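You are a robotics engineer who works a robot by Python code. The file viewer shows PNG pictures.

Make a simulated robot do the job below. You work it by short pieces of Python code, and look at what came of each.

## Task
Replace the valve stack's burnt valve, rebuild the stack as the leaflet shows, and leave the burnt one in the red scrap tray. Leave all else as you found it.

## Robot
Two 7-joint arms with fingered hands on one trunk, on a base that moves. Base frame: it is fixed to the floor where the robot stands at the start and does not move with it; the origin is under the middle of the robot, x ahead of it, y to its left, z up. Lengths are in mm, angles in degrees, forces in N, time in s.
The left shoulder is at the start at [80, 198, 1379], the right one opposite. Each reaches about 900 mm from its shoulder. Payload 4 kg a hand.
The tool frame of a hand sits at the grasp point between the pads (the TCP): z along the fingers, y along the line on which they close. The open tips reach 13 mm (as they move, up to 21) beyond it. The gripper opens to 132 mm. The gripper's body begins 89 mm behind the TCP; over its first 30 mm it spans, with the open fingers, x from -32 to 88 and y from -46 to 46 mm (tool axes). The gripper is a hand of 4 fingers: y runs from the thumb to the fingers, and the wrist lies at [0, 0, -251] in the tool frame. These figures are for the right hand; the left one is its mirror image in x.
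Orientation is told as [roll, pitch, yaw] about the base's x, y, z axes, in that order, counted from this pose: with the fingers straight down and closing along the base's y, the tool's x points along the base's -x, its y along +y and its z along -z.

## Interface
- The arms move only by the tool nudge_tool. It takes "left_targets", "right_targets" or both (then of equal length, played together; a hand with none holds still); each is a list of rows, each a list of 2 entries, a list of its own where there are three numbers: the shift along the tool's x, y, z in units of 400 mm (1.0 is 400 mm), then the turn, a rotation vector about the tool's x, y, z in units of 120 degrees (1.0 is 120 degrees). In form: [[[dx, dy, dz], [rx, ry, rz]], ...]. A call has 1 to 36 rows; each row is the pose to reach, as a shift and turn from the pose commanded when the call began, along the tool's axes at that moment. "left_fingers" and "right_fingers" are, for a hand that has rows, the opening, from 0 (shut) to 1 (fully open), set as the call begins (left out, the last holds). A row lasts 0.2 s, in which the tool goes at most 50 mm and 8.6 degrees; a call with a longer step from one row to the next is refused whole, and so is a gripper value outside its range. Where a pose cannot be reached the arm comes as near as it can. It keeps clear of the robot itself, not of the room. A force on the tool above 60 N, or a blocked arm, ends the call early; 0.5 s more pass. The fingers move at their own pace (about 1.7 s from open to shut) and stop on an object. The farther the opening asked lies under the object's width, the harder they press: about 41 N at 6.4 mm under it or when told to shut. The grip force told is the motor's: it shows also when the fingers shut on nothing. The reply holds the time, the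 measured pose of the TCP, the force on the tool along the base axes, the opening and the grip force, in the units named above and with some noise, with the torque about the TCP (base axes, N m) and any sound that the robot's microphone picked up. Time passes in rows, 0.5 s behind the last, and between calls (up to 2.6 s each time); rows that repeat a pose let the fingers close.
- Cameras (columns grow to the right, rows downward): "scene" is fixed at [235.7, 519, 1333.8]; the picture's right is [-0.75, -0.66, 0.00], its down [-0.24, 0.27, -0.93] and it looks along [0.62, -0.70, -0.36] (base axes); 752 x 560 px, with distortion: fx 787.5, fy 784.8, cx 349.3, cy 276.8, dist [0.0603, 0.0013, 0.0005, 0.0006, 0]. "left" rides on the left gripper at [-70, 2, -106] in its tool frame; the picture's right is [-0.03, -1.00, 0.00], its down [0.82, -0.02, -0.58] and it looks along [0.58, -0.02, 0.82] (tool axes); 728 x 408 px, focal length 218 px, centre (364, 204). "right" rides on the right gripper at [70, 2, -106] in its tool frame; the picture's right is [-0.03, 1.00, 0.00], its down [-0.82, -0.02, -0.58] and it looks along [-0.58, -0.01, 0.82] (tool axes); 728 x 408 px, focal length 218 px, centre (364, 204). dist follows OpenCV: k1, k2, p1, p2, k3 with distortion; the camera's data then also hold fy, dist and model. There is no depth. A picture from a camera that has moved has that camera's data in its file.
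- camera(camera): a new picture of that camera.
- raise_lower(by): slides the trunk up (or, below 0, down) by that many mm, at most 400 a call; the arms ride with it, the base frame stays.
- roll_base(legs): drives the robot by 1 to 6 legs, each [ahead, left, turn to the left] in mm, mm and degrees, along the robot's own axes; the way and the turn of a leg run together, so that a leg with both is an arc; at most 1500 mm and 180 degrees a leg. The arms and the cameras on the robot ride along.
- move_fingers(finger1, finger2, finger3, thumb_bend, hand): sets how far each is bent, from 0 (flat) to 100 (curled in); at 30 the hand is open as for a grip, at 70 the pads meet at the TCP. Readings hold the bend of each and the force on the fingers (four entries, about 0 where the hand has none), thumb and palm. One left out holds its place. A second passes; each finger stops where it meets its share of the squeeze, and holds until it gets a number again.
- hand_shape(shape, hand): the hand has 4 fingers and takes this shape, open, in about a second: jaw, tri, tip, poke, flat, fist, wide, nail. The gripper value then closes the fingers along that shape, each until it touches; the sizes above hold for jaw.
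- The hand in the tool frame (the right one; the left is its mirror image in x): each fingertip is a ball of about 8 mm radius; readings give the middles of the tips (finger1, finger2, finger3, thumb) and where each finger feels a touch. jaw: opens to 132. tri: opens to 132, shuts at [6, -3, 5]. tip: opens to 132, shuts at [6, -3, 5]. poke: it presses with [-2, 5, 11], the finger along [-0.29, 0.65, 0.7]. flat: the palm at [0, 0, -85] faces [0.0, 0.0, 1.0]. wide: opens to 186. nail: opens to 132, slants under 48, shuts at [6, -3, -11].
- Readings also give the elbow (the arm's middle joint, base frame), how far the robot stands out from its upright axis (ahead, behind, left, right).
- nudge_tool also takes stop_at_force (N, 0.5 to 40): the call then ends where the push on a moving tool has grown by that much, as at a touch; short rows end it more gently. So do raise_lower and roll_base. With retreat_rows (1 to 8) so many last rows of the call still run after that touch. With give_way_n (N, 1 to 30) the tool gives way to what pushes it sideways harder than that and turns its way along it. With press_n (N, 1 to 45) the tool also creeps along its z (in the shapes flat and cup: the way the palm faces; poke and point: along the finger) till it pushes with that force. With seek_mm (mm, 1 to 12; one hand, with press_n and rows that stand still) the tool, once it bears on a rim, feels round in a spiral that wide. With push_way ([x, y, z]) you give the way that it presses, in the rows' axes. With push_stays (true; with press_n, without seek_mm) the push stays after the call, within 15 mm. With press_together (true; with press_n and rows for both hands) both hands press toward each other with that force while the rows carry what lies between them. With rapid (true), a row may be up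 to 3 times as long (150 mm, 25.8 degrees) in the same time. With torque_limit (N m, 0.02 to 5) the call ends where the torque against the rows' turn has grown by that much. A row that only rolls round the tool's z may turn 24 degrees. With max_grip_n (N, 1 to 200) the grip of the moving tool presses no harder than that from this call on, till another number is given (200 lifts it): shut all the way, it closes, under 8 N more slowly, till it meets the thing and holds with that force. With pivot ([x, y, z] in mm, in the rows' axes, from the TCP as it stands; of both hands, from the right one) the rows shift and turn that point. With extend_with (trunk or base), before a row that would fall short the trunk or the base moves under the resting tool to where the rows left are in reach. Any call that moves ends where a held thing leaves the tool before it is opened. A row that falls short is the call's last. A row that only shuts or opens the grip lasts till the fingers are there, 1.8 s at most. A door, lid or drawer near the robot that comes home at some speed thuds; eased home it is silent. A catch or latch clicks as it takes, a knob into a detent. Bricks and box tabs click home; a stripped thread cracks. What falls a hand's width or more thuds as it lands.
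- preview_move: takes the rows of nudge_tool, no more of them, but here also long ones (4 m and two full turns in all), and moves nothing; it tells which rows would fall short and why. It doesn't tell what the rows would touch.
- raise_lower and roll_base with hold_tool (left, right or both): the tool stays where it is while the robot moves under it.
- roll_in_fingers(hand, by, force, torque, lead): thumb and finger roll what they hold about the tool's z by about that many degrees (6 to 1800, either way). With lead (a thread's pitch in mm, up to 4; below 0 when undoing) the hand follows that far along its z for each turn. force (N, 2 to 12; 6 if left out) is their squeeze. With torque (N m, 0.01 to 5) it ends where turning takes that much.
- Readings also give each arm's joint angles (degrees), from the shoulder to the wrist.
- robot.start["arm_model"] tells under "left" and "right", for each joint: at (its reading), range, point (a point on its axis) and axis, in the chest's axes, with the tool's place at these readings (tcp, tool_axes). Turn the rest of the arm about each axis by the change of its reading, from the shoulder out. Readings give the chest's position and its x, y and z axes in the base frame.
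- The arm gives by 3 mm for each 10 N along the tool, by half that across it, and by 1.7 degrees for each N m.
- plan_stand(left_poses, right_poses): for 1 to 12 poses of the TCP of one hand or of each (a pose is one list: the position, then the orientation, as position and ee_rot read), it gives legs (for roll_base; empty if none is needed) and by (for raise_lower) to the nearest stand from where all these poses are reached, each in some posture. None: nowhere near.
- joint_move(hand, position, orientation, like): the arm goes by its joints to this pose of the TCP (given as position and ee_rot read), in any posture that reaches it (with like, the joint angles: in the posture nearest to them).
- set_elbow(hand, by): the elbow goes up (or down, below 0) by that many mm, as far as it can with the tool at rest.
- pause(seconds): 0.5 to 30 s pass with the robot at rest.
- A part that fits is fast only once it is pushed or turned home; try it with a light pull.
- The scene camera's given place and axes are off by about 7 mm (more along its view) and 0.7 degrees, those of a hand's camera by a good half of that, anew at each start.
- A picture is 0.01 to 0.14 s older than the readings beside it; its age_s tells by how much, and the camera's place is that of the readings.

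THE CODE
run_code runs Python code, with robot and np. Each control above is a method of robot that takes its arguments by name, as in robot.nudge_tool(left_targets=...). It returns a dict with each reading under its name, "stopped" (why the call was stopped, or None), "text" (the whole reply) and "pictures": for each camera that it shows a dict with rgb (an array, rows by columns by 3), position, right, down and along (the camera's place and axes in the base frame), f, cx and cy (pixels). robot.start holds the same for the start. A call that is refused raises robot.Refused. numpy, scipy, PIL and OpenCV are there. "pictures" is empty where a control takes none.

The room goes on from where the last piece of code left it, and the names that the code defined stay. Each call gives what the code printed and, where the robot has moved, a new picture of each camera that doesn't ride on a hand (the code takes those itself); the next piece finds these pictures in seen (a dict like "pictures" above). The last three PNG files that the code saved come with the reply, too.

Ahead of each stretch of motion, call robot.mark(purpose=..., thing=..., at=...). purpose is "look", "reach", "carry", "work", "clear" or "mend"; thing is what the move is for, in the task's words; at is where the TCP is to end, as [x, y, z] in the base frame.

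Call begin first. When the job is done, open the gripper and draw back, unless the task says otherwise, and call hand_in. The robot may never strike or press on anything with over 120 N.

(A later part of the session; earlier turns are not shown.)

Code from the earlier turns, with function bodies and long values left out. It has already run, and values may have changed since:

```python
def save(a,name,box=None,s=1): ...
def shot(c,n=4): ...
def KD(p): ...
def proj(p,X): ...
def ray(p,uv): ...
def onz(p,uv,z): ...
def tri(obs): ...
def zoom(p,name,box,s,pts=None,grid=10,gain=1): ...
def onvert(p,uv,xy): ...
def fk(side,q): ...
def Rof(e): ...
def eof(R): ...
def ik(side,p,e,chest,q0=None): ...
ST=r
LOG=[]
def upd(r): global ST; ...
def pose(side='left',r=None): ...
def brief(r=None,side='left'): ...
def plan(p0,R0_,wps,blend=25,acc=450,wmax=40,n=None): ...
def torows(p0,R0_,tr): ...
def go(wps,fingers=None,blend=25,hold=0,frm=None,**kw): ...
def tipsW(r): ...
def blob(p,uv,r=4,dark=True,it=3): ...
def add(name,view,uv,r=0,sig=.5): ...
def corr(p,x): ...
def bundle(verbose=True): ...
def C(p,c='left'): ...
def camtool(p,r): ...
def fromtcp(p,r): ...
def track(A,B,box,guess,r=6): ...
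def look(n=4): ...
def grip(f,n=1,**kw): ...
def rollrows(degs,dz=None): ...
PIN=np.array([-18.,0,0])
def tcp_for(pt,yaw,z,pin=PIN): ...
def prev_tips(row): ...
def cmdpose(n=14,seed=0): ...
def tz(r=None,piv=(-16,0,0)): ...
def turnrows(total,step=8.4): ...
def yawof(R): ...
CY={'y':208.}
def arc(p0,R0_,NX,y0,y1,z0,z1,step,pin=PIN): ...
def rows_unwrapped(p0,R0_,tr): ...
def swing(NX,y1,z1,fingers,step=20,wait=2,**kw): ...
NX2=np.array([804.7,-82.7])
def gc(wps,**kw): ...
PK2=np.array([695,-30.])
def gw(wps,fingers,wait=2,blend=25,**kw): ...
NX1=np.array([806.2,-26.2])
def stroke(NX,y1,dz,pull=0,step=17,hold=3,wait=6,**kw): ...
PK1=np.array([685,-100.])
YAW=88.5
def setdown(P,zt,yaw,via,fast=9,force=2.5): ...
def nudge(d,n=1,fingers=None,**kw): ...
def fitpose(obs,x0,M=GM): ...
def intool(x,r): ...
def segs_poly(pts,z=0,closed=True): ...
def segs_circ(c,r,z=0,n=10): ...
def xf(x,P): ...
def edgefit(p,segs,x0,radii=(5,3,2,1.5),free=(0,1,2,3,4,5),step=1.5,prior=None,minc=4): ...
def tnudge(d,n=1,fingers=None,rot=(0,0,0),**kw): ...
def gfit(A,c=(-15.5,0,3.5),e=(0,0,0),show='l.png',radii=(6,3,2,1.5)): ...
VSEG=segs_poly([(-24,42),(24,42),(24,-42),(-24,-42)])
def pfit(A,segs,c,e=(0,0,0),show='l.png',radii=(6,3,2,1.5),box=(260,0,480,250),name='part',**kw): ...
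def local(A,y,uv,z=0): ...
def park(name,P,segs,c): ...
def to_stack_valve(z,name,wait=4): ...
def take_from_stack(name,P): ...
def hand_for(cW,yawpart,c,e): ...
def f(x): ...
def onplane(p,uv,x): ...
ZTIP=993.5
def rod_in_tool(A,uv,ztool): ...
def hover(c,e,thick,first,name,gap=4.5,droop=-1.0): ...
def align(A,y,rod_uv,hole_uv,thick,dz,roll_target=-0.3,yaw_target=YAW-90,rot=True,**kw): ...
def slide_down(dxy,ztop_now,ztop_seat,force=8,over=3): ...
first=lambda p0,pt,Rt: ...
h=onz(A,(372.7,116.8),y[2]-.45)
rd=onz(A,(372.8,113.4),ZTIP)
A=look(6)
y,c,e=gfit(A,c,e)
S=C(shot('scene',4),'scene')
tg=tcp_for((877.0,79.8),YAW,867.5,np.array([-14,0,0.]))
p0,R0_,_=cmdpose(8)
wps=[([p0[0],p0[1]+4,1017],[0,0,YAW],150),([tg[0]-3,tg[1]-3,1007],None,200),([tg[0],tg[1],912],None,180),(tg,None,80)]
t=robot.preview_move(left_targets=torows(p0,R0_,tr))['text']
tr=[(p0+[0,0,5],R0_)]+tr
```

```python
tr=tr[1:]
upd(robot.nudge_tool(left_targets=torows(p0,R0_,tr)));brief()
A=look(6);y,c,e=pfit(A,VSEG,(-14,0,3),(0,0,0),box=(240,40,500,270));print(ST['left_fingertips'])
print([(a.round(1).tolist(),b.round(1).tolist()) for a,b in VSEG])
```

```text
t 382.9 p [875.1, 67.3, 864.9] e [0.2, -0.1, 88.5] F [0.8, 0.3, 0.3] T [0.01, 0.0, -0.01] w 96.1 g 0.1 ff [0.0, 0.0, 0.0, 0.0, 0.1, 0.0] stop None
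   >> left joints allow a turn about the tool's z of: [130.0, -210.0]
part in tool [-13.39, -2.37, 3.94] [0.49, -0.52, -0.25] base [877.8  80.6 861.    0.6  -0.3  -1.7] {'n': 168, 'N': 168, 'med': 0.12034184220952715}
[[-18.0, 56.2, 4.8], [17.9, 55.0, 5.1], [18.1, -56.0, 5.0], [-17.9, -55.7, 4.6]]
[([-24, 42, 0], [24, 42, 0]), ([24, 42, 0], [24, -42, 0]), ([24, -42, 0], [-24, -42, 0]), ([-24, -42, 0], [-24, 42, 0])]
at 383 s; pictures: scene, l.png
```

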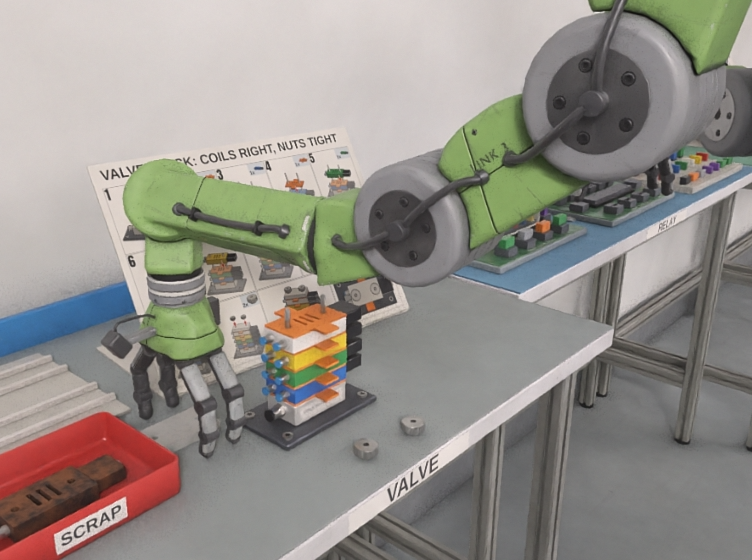

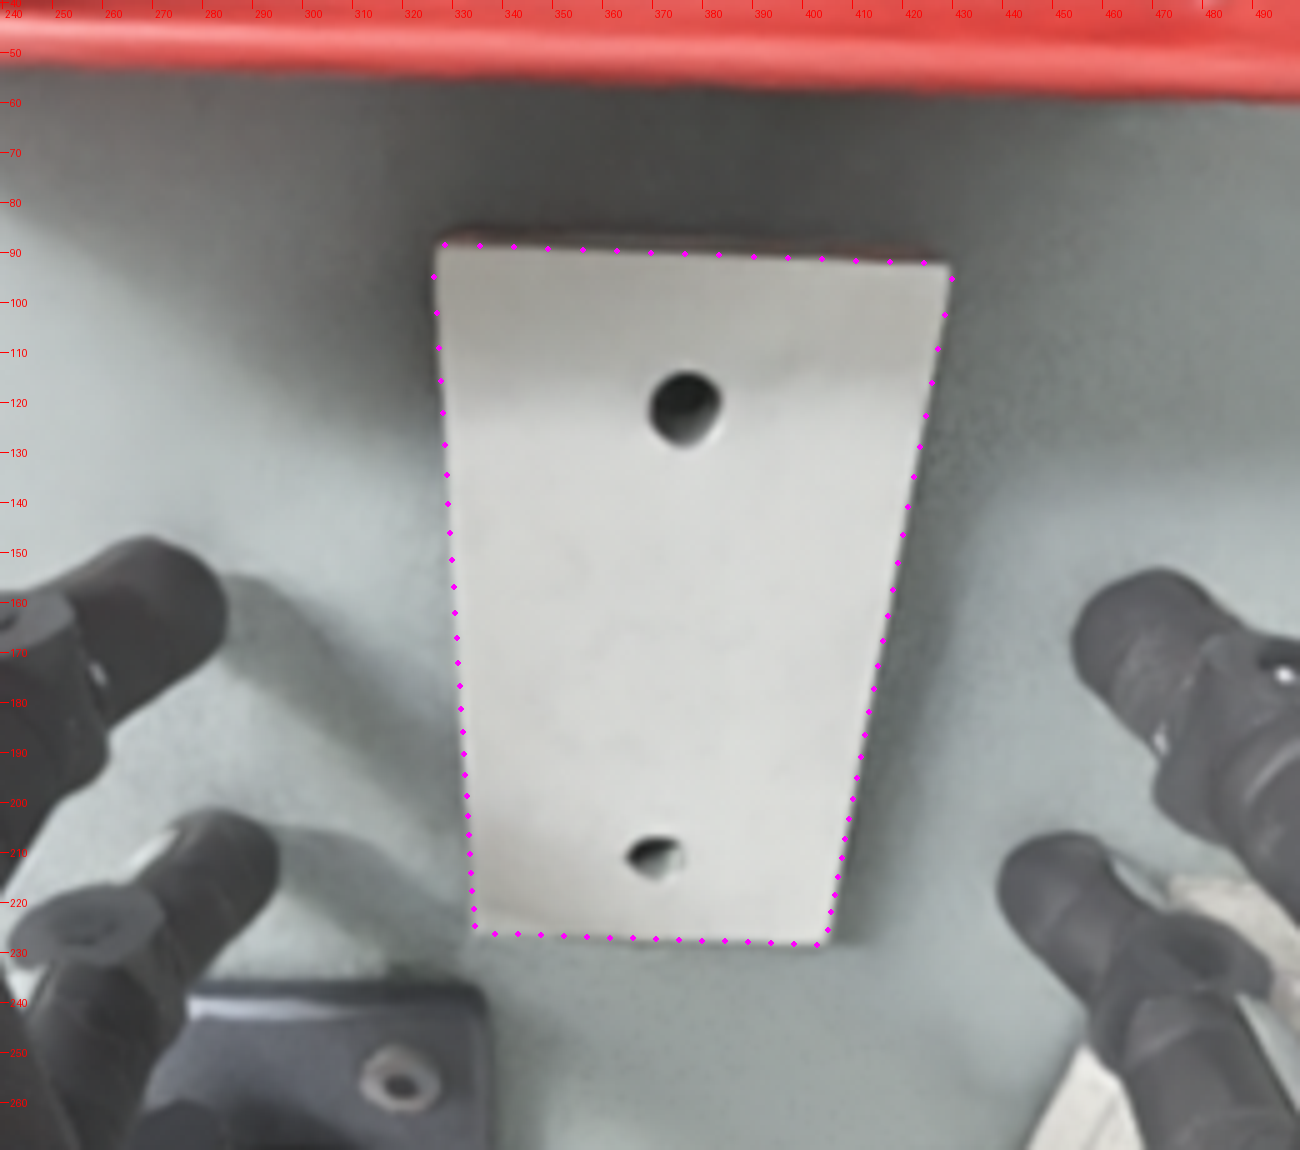

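```python
tnudge([0,-1.7,2.0],9,fingers=0,max_grip_n=18)
if ST['left_finger_force']<15: grip(0,1,max_grip_n=18)
A=look(6);y,c,e=pfit(A,VSEG,c+[0,2,-2],e,box=(240,40,500,270));print(ST['left_touch'])
```

```text
t 385.2 p [878.7, 67.8, 865.6] e [0.1, -0.2, 88.5] F [-0.1, 0.5, 0.4] T [-0.01, 0.0, 0.02] w 46.0 g 13.0 ff [0.8, 1.0, 0.5, 0.1, 1.4, 0.0] stop None
   >> left joints allow a turn about the tool's z of: [130.0, -210.0]
[[-17.9, 31.4, 5.5], [18.5, 31.0, 6.4], [18.4, -32.3, 5.9], [-17.9, -30.5, 5.5]] [[-18.8, 24.1, 5.3], [18.4, 23.4, 6.5], [18.1, -24.4, 6.5], [-18.3, -23.9, 4.9]]
t 385.7 p [878.5, 67.8, 865.1] e [0.1, -0.2, 88.6] F [0.2, -0.2, 0.3] T [0.02, -0.02, 0.0] w 43.6 g 18.0 ff [15.8, 15.9, 16.5, 0.1, 15.2, 0.0] stop None
   >> left joints allow a turn about the tool's z of: [130.0, -210.0]
[[-18.3, 28.3, 3.9], [17.8, 27.9, 4.1], [19.0, -30.2, 5.8], [-17.9, -30.1, 4.8]]
part in tool [-13.26, -1.47, 2.08] [0.35, 0.67, -0.41] base [880.3  81.  863.1   0.5   0.8  -1.8] {'n': 147, 'N': 168, 'med': 0.12306882336472615}
[[-18.0, 22.4, 4.7], [18.0, 23.0, 4.9], [18.1, -25.3, 4.8], [-19.0, -25.0, 4.2]]
at 386 s; pictures: scene, l.png
```

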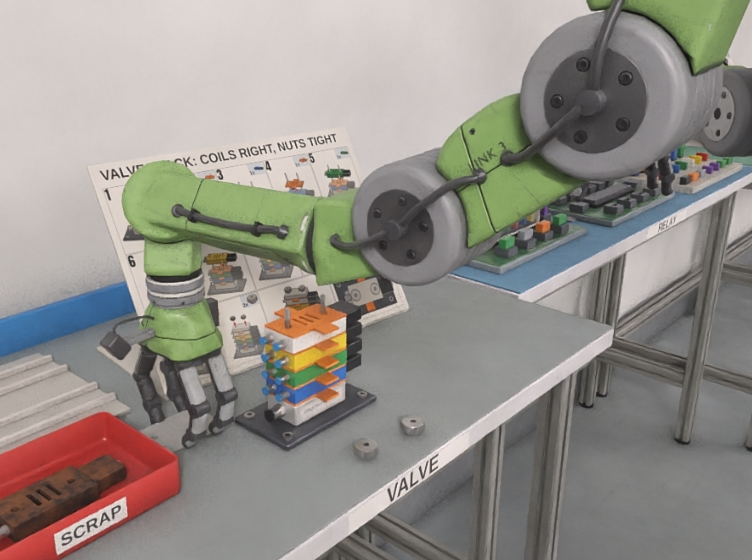

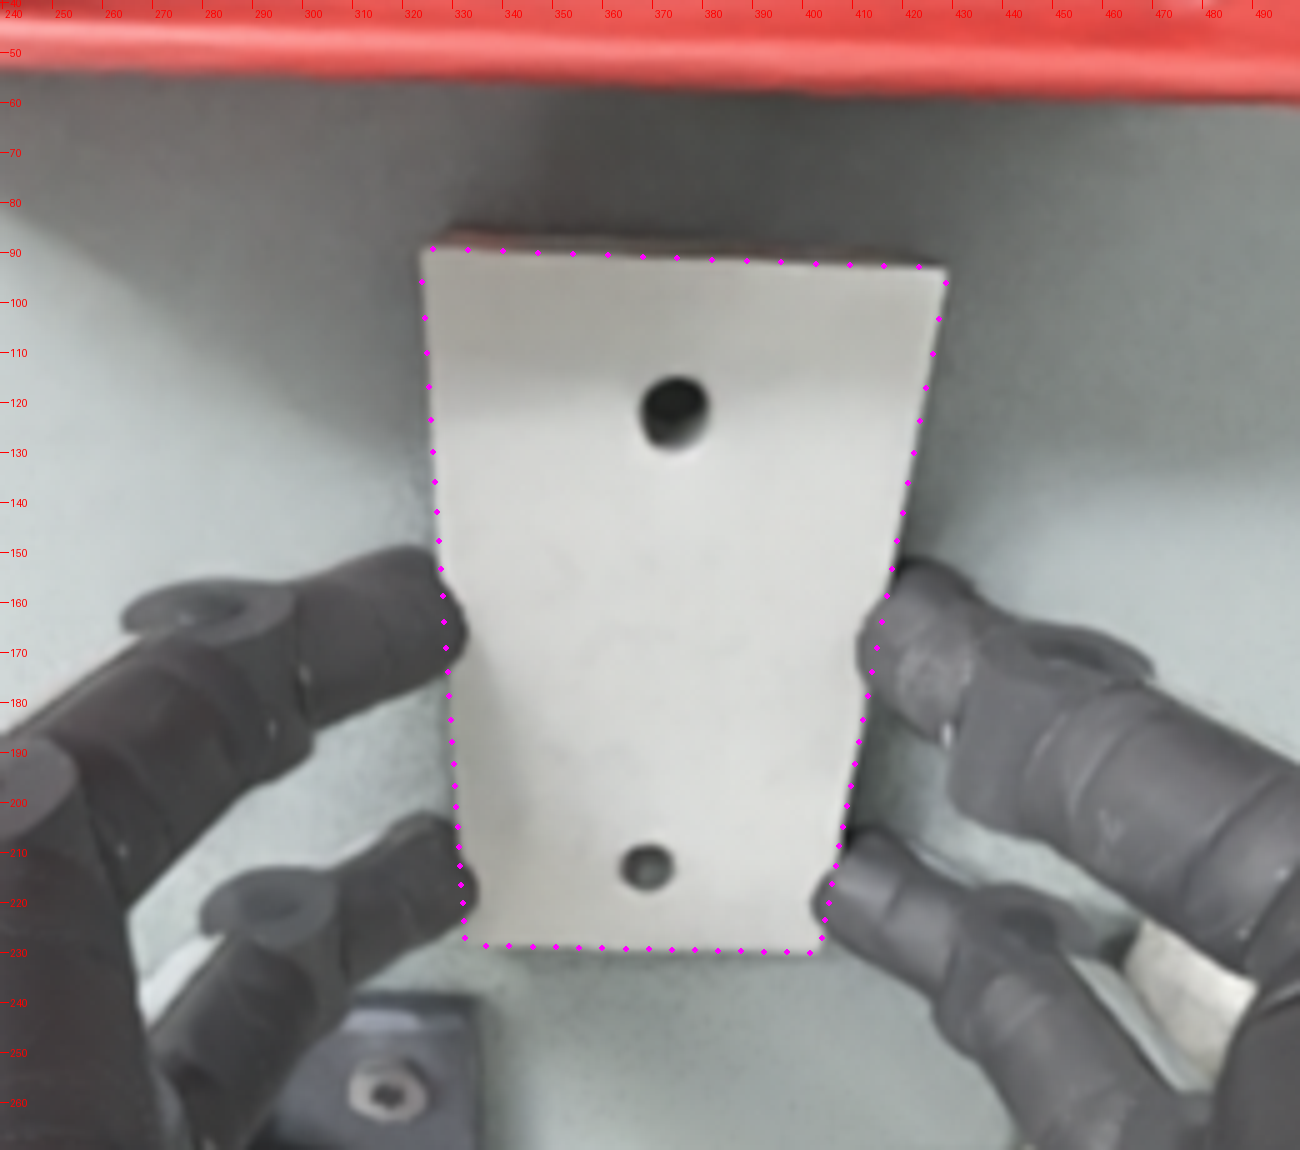

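```python
first=lambda p0,pt,Rt:[(p0+[0,0,22],None,80),([872,52,1028],Rt,200)]
hover(c+[0,0,0.3],e,12.0,first,'end plate',gap=3.0,droop=-0.2)
A=look(8);y,c,e=pfit(A,VSEG,c,e,box=(240,40,500,270))
print(cmdpose(10)[0])
pp=[proj(A,np.array([[nx[0],nx[1],ZTIP]]))[0] for nx in (NX1,NX2)];print(pp)
zoom(A,'h.png',(354,100,394,140),18,grid=4)
```

```text
12 every row is in reach
t 388.5 p [804.9, -68.5, 1012.9] e [0.1, -0.5, 89.1] F [0.7, 0.3, -1.1] T [-0.03, 0.02, -0.01] w 43.6 g 18.5 ff [15.8, 15.9, 16.3, 0.0, 15.2, 0.1] stop None
   >> left joints allow a turn about the tool's z of: [140.0, -230.0]
part in tool [-14.73, -1.56, 1.8] [-1.07, 2.13, -0.67] base [ 806.7  -53.8 1011.2   -0.6    2.2   -1.6] {'n': 127, 'N': 168, 'med': 0.14408475357892184}
[ 803.9  -67.7 1010.8]
[array([371.9, 112.5]), array([367.1, 197.8])]
at 388 s; pictures: scene, l.png, h.png
```

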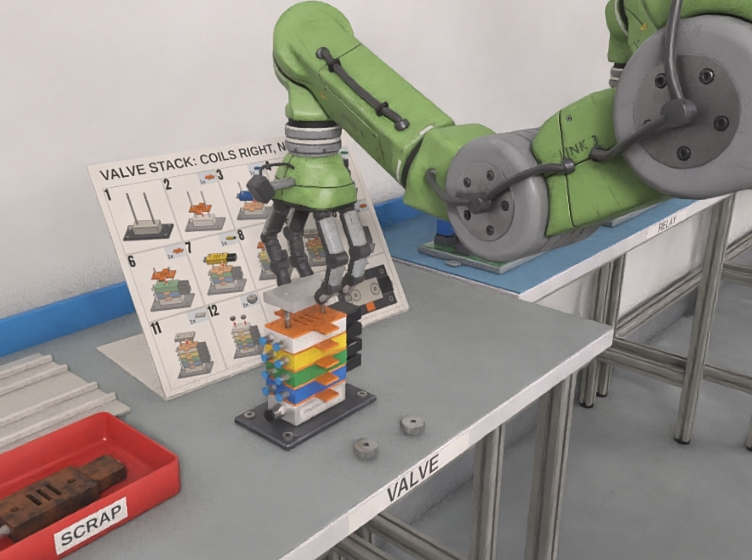

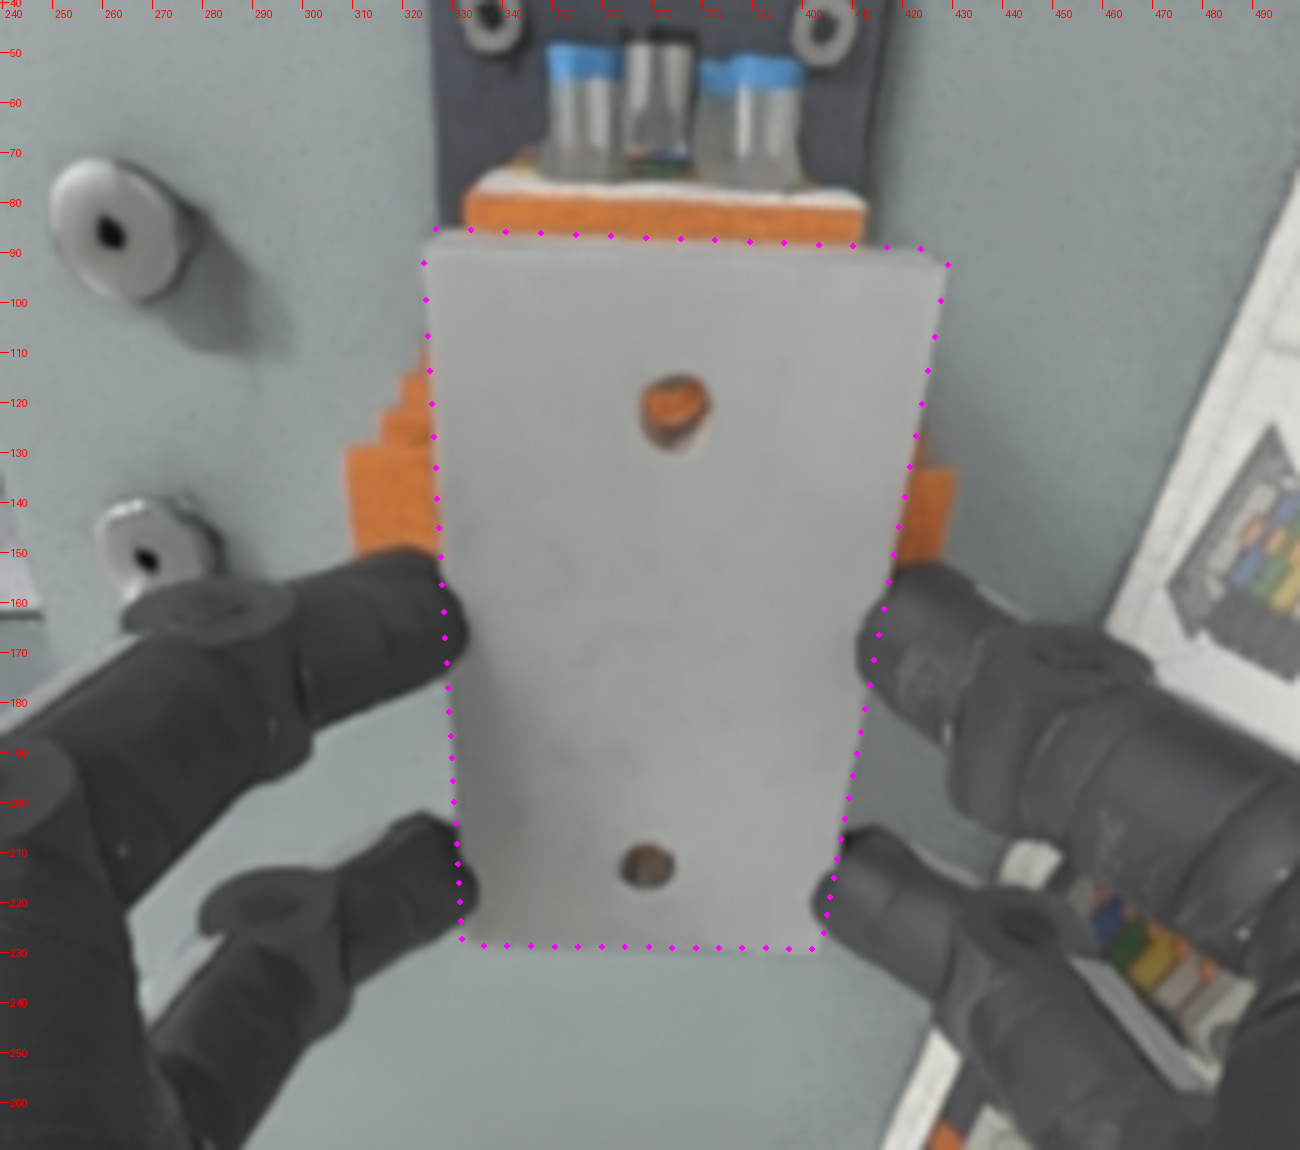

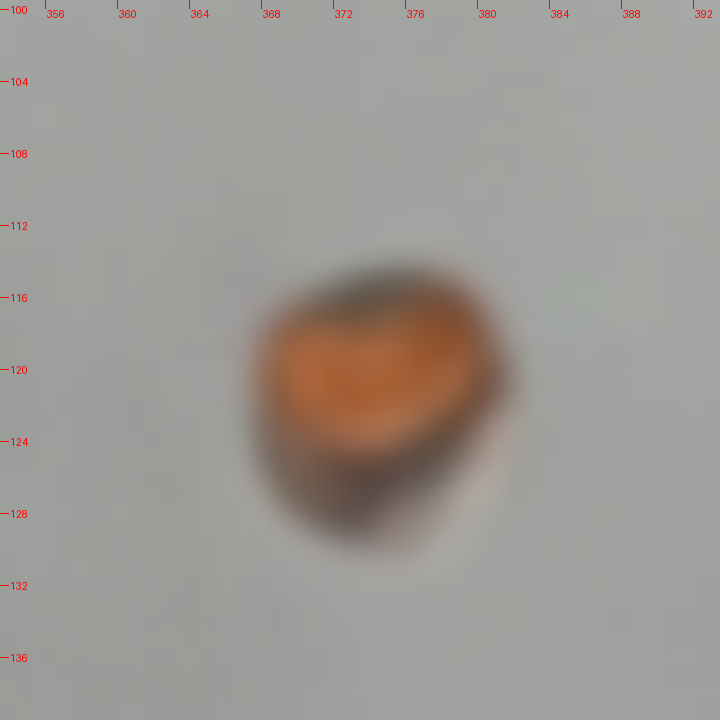

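```python
c=np.array([-13.26,-1.47,2.1]);e=np.array([0,0.3,-0.4])
p,R=pose();top=p+R@c;print(top)
h=onz(A,(374.6,122.3),top[2]);print('hole',h)
for uv in [(373.5,113.7),(373.5,112.4)]: print(onz(A,uv,ZTIP)-h)
# gasket below as a reference
GS=[(np.array(a,float),np.array(b,float)) for a,b in [([-24,42,0],[24,42,0]),([-24,42,0],[-24,36,0]),([24,42,0],[24,36,0]),([-42,11,0],[-33,11,0]),([42,11,0],[36,11,0]),([-42,11,0],[-42,-4,0]),([42,11,0],[42,-2,0])]]
yy,info,pp=edgefit(A,GS,[805.6,-54.4,971.2,0,0,-1.5],(4,2,1.5),free=(0,1,2,5));print(yy,info)
zoom(A,'l.png',(290,60,450,170),7,pp,grid=10)
```

```text
[ 806.6  -55.2 1010.9]
hole [ 807.1  -27.  1010.9]
[ -0.    0.2 -17.4]
[ -0.1   0.9 -17.4]
[805.7 -54.3 970.8   0.    0.   -1.4] {'n': 52, 'N': 55, 'med': 0.11948719957914855}
at 388 s; pictures: l.png
```

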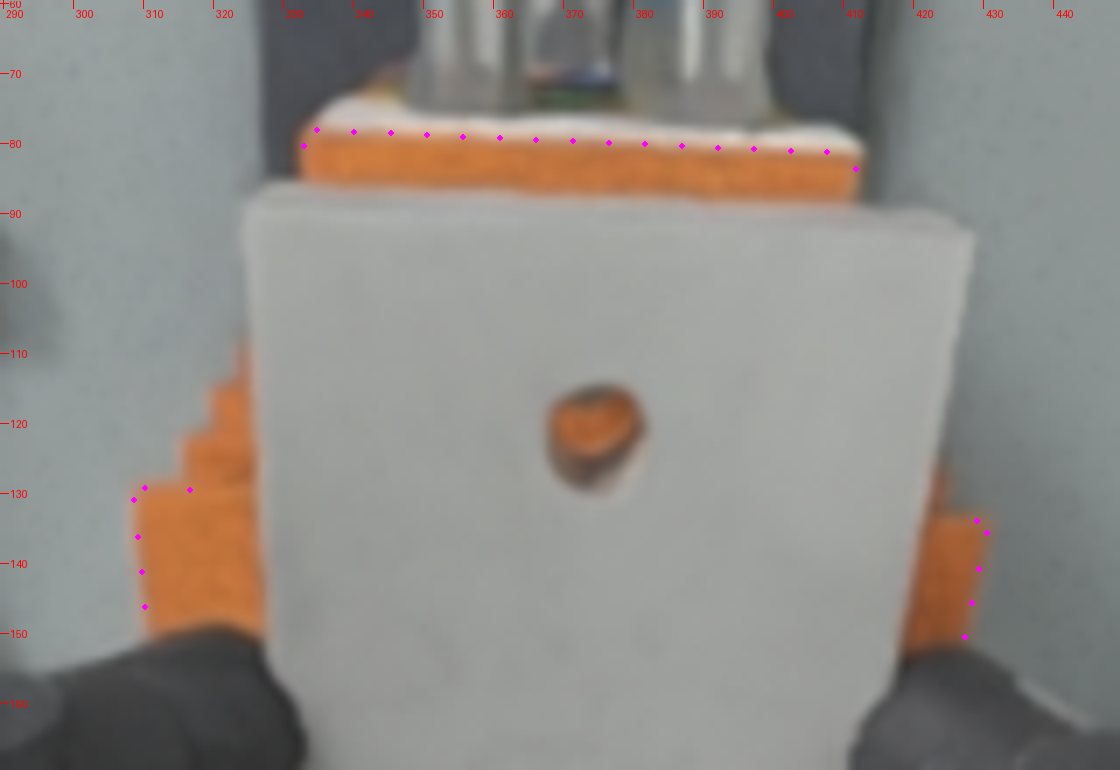

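```python
robot.mark(purpose='carry',thing='end plate',at=[804,-67.4,985.4])
slide_down((0.1,0.2),1009.5,983.3,force=5,over=2.5)
A=look(6);p,R=pose();print(p+R@c)
zoom(A,'l.png',(240,40,500,270),4.5,grid=10)
S=C(shot('scene',4),'scene');zoom(S,'s.png',(220,260,400,460),5,grid=0)
```

```text
t 390.6 p [804.1, -68.9, 993.5] e [0.1, -0.4, 89.1] F [1.4, 0.1, -2.3] T [0.02, -0.04, 0.03] w 43.9 g 17.6 ff [15.6, 15.8, 17.0, 0.0, 15.9, 0.0] stop stopped in row 8 (left hand): the force on the tool changed by as much as was asked; the commanded pose now lies on the row's line, as far along as the tool got
   >> left joints allow a turn about the tool's z of: [140.0, -230.0]
   >> stopped in row 8 (left hand): the force on the tool changed by as much as was asked; the commanded pose now lies on the row's line, as far along as the tool got
[805.8 -55.7 991.5]
at 391 s; pictures: scene, l.png, s.png
```

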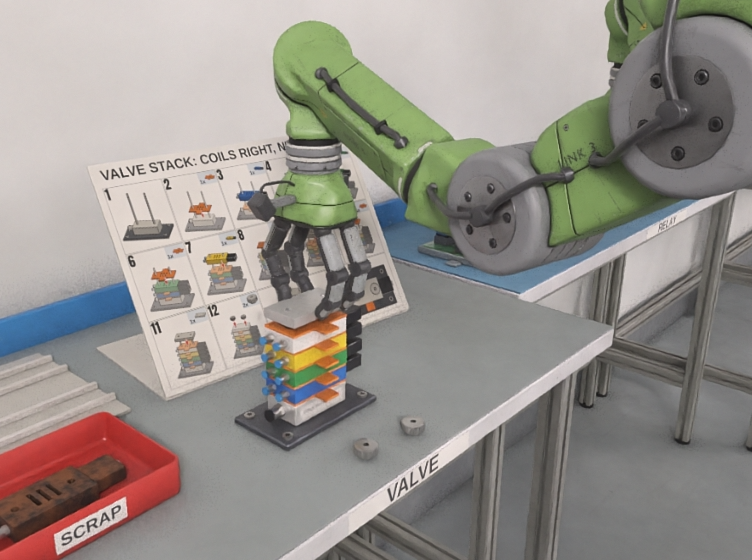

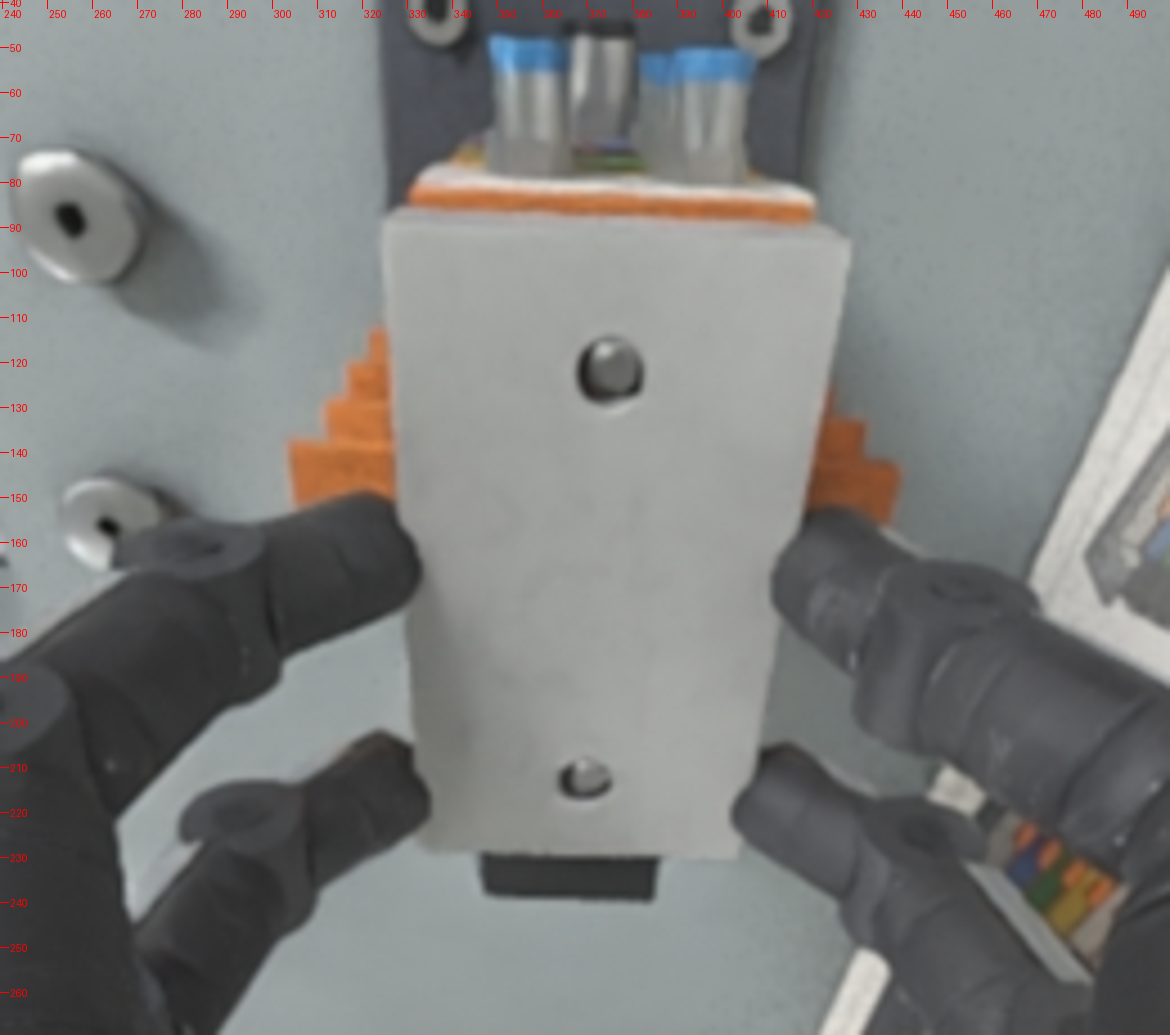

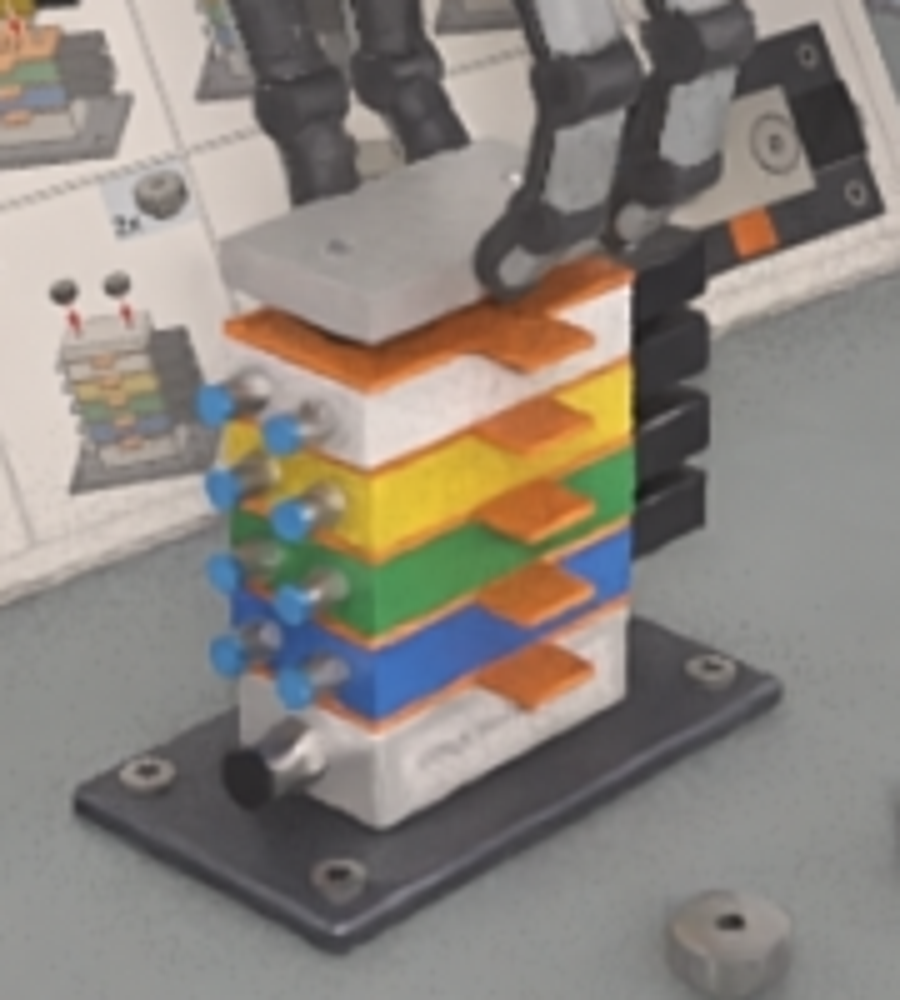

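```python
print(cmdpose(8)[0])
slide_down((0.8,0.0),992,983.3,force=7,over=2.5)
A=look(6);p,R=pose();print(p+R@c,cmdpose(8)[0])
zoom(A,'l.png',(240,40,500,270),4.5,grid=10)
S=C(shot('scene',4),'scene');zoom(S,'s.png',(220,260,400,460),5,grid=0)
for r in LOG:
    if r['t']<186: print(r['t'],r['left_position'],r['left_ee_rot'],r['left_width'],r['left_finger_force'],r['left_shape'],r['left_contact_force'],r['left_ft_torque'],(r['stopped'] or '')[:60])
```

```text
[804.1 -67.5 993. ]
t 392.6 p [805.9, -67.7, 986.2] e [0.1, -0.4, 89.0] F [-0.8, 0.4, 0.8] T [-0.04, -0.02, 0.0] w 44.3 g 18.4 ff [16.5, 17.6, 16.5, 0.0, 16.6, 0.0] stop stopped in row 6 (left hand): the force on the tool changed by as much as was asked; the commanded pose now lies on the row's line, as far along as the tool got
   >> left joints allow a turn about the tool's z of: [140.0, -230.0]
   >> stopped in row 6 (left hand): the force on the tool changed by as much as was asked; the commanded pose now lies on the row's line, as far along as the tool got
[807.6 -54.5 984.2] [805.  -67.5 984.8]
3.9 [685.1, -45.5, 1022.5] [0.1, 0.0, 0.4] 131.8 0.0 jaw [-0.7, 0.5, 0.2] [-0.01, 0.03, 0.04] 
7.3 [802.8, -20.9, 1055.1] [0.0, 0.3, 90.1] 58.9 0.1 jaw [0.3, 0.2, 0.4] [0.0, 0.01, -0.01] 
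8.2 [802.7, -20.8, 1055.3] [0.0, 0.3, 90.1] 125.0 0.0 tip [-0.3, 0.1, -0.5] [0.0, 0.03, -0.01] 
9.8 [803.9, -31.8, 1016.5] [0.3, -0.3, 88.5] 55.5 0.1 tip [0.3, -0.1, -1.0] [-0.03, 0.01, -0.03] 
10.6 [803.8, -31.8, 1016.5] [0.3, -0.3, 88.5] 38.0 0.0 tip [-0.2, 0.5, 0.1] [-0.02, -0.01, 0.0] 
12.4 [805.4, -26.0, 998.5] [-0.1, 0.2, 88.6] 21.8 0.0 tip [1.1, 0.2, -0.9] [0.0, 0.03, 0.02] 
13.7 [805.0, -25.5, 997.3] [-0.1, 0.1, 88.6] 0.2 19.6 tip [1.1, 1.1, -0.4] [0.0, 0.03, 0.0] 
14.8 [805.0, -25.5, 997.4] [-0.1, 0.2, 99.3] 0.2 14.1 tip [0.3, 1.5, 0.9] [0.02, -0.03, -0.05] 
19.7 [787.7, -75.7, 1015.6] [0.1, 0.3, -24.6] 34.6 0.0 tip [-0.1, 0.1, -1.0] [0.01, 0.0, -0.01] 
20.9 [791.8, -74.8, 997.8] [-0.1, 0.0, -25.2] 34.6 0.0 tip [-0.2, -0.6, -0.4] [0.0, 0.02, -0.01] 
22.2 [791.0, -76.2, 996.2] [0.1, -0.2, -25.3] 19.2 25.1 tip [3.6, -1.5, -0.2] [-0.02, 0.05, -0.03] 
23.3 [791.1, -78.0, 996.5] [0.1, -0.2, -19.1] 16.6 9.6 tip [2.0, -1.7, 0.6] [0.02, -0.01, -0.06] 
29.8 [817.4, -75.9, 997.3] [0.1, 0.0, -152.2] 16.9 30.0 tip [-5.4, -1.2, 0.0] [0.02, 0.04, -0.05] 
34.8 [790.6, -72.6, 1000.1] [0.1, 0.1, -33.2] 29.8 0.0 tip [0.0, -0.1, -0.3] [-0.07, 0.01, 0.01] 
39.4 [819.3, -71.6, 999.1] [-0.5, 0.1, -147.8] 13.6 30.4 tip [-0.3, 3.4, -2.5] [0.04, -0.04, -0.07] 
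45.0 [788.9, -72.7, 998.1] [0.3, 0.2, -32.9] 30.2 0.0 tip [0.0, -0.8, 0.2] [0.03, 0.08, -0.03] 
49.9 [819.1, -72.5, 999.8] [-0.2, 0.1, -148.0] 12.4 30.0 tip [1.8, 1.9, -5.2] [0.07, -0.1, -0.04] 
55.8 [789.8, -72.4, 999.8] [0.1, 0.2, -33.3] 31.3 0.1 tip [0.9, 0.4, -0.5] [0.04, 0.0, 0.01] 
61.1 [821.3, -71.1, 1001.2] [-0.1, 0.4, -148.3] 13.8 29.9 tip [-1.5, 1.2, -6.4] [0.1, -0.09, -0.06] 
66.4 [790.6, -74.4, 1000.5] [0.0, 0.2, -33.1] 31.2 0.0 tip [-0.4, 0.0, -0.2] [-0.02, 0.01, 0.01] 
71.4 [819.8, -71.4, 1001.1] [-0.1, 0.0, -147.6] 12.9 29.5 tip [0.4, 2.3, -6.1] [0.09, -0.09, -0.06] 
77.3 [789.6, -72.9, 1000.2] [0.0, 0.1, -32.9] 31.2 0.1 tip [-1.0, 0.0, -0.1] [0.01, 0.01, 0.0] 
82.2 [819.7, -70.9, 1001.5] [-0.2, 0.4, -147.7] 14.3 29.7 tip [0.8, 3.5, -6.1] [0.1, -0.14, -0.08] 
87.7 [790.4, -73.8, 1002.4] [0.2, -0.1, -33.0] 29.7 0.1 tip [-0.7, 0.4, -0.5] [0.04, -0.02, 0.01] 
92.4 [820.6, -71.7, 1003.4] [-0.4, 0.2, -147.8] 12.3 29.8 tip [-1.9, 4.0, -1.3] [0.09, 0.02, -0.08] 
97.7 [790.2, -73.2, 1001.8] [0.1, 0.1, -33.2] 31.3 0.0 tip [-1.3, -1.1, 0.9] [-0.01, 0.01, 0.0] 
103.8 [819.8, -72.7, 1006.0] [0.0, 0.2, -148.1] 13.9 30.3 tip [0.9, 0.6, 0.4] [0.0, 0.0, -0.02] 
108.0 [693.8, -47.4, 876.5] [0.1, 0.1, 90.1] 13.9 29.7 tip [-1.3, 0.1, -0.6] [0.01, 0.0, -0.01] 
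109.9 [694.9, -47.1, 866.8] [0.1, -0.1, 90.1] 14.0 29.6 tip [-0.5, 0.5, -0.2] [0.0, -0.04, 0.0] stopped in row 7 (left hand): the force on the tool changed 
114.9 [792.1, -16.6, 1017.5] [-0.1, 0.2, -31.0] 31.9 0.1 tip [-0.3, -0.4, -1.1] [-0.01, 0.03, 0.0] 
116.6 [791.9, -16.2, 997.9] [0.1, 0.2, -30.8] 31.9 0.1 tip [-0.1, 0.0, 0.3] [-0.01, 0.02, -0.01] 
117.7 [791.7, -16.6, 998.7] [0.1, 0.2, -30.8] 17.0 0.1 tip [0.0, -0.7, 0.5] [0.0, 0.02, -0.04] 
118.2 [791.7, -16.6, 998.2] [0.1, 0.2, -30.9] 13.5 30.1 tip [0.4, 0.2, -1.3] [0.02, 0.02, -0.03] 
119.8 [789.9, -18.4, 997.7] [-0.3, -0.1, -26.1] 13.7 29.5 tip [-1.2, 2.0, 0.1] [0.04, 0.04, -0.03] 
124.5 [793.6, -13.1, 998.3] [0.0, 0.2, -43.8] 14.0 30.2 tip [0.8, 0.1, 0.3] [0.01, 0.01, -0.01] 
130.0 [790.3, -16.7, 998.2] [-0.2, 0.3, -31.2] 30.3 0.1 tip [-0.1, -0.7, 0.2] [0.01, 0.0, 0.0] 
136.2 [791.2, -13.8, 998.7] [0.1, 0.2, -44.1] 14.9 29.7 tip [-0.6, -0.1, -0.4] [0.06, 0.01, -0.02] 
141.6 [792.1, -17.4, 1000.6] [-0.1, 0.1, -31.2] 30.4 0.1 tip [0.1, -0.9, -0.4] [-0.01, -0.01, -0.02] 
148.4 [792.6, -13.3, 999.3] [0.2, -0.1, -43.9] 13.8 29.9 tip [0.0, 1.1, 0.6] [0.03, 0.04, -0.01] 
154.4 [791.0, -16.4, 1001.4] [0.1, 0.1, -30.9] 30.7 0.1 tip [0.3, -0.7, 0.2] [0.02, 0.0, -0.03] 
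161.0 [793.6, -14.0, 1001.3] [0.1, 0.5, -43.9] 14.1 29.5 tip [-1.2, 1.2, -5.8] [0.12, 0.09, 0.0] 
167.9 [790.8, -16.6, 1000.5] [0.1, 0.0, -31.3] 30.7 0.2 tip [-0.2, -0.2, 0.8] [0.02, 0.02, -0.04] 
174.6 [793.5, -14.0, 1005.5] [0.3, 0.3, -44.1] 13.4 29.9 tip [-0.7, 0.0, -0.6] [0.0, -0.01, -0.04] 
178.8 [703.1, -100.9, 875.5] [-0.1, -0.3, -179.9] 13.4 29.7 tip [0.9, -0.6, 0.1] [-0.03, -0.04, 0.02] 
180.4 [703.5, -99.8, 864.0] [-0.1, -0.1, -179.6] 13.4 29.6 tip [0.5, 1.3, -0.7] [0.01, -0.03, -0.01] stopped in row 5 (left hand): the force on the tool changed 
185.1 [805.5, -53.7, 1019.9] [0.1, 0.1, 88.3] 34.6 0.0 tip [0.8, -0.6, -0.1] [0.01, 0.0, 0.02]
at 393 s; pictures: scene, l.png, s.png
```

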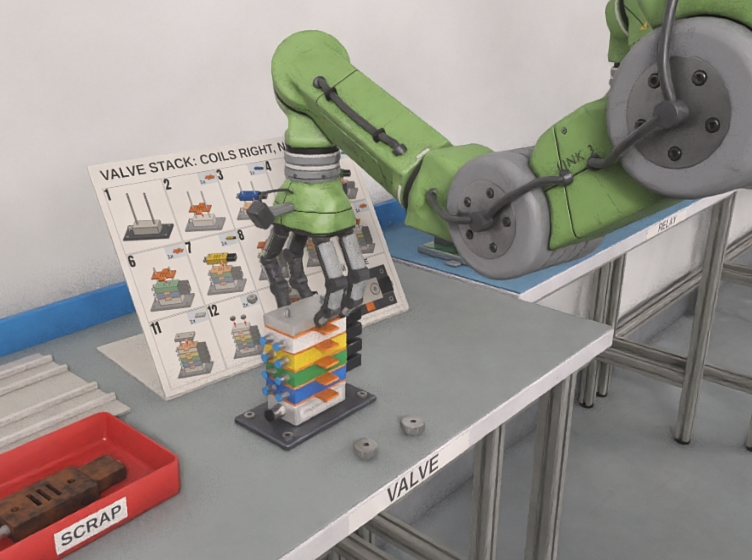

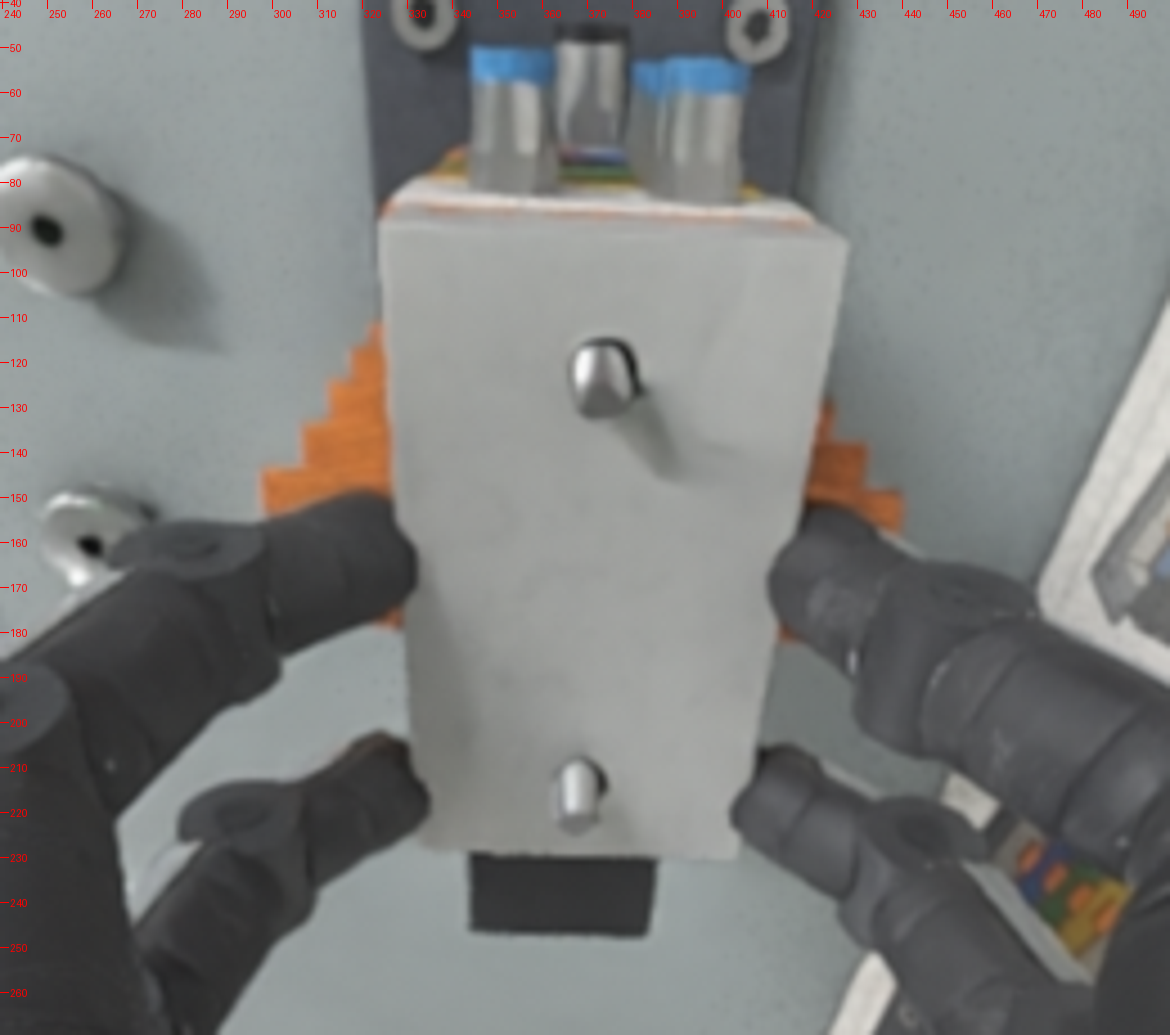

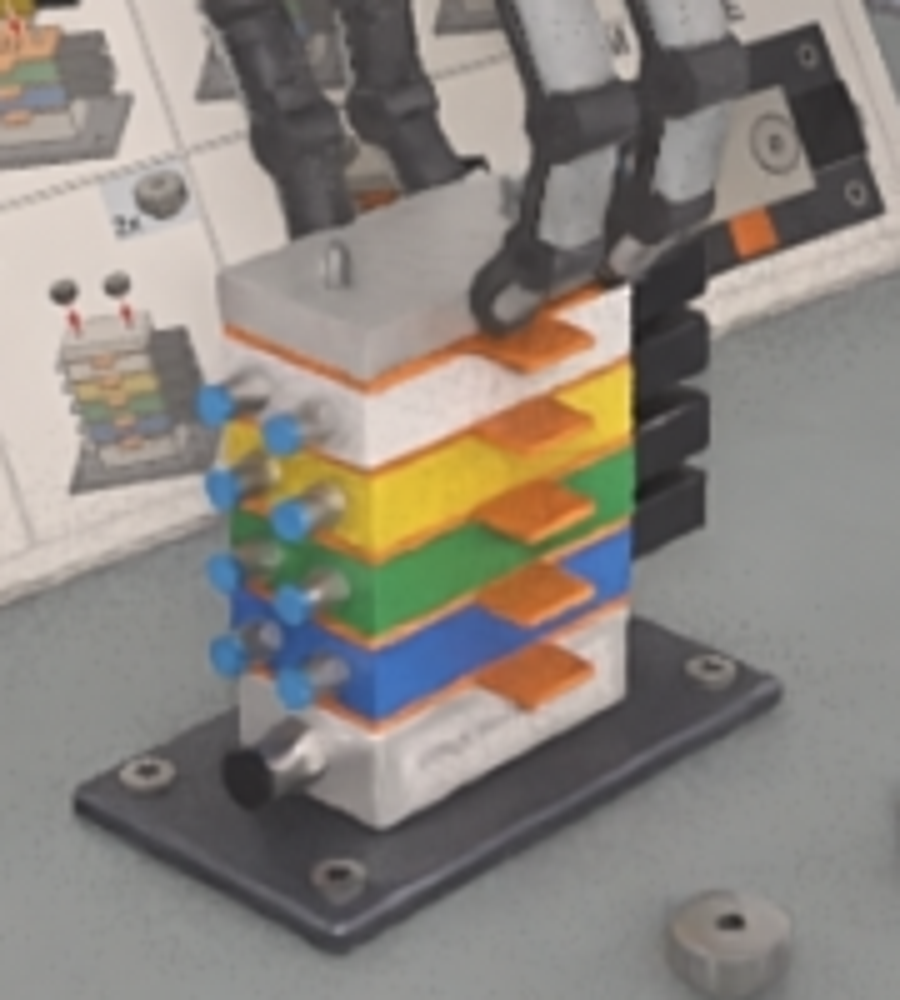

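```python
zoom(A,'l.png',(215,60,295,185),9,grid=10)
for uv in [(249.6,90.5),(259.5,160.3)]: print(onz(A,uv,864.5))
print(PK1,PK2,PIN,CY)
```

```text
[693.6 -29.  864.5]
[ 684.3 -100.   864.5]
[ 685. -100.] [695. -30.] [-18.   0.   0.] {'y': 316}
at 393 s; pictures: l.png
```

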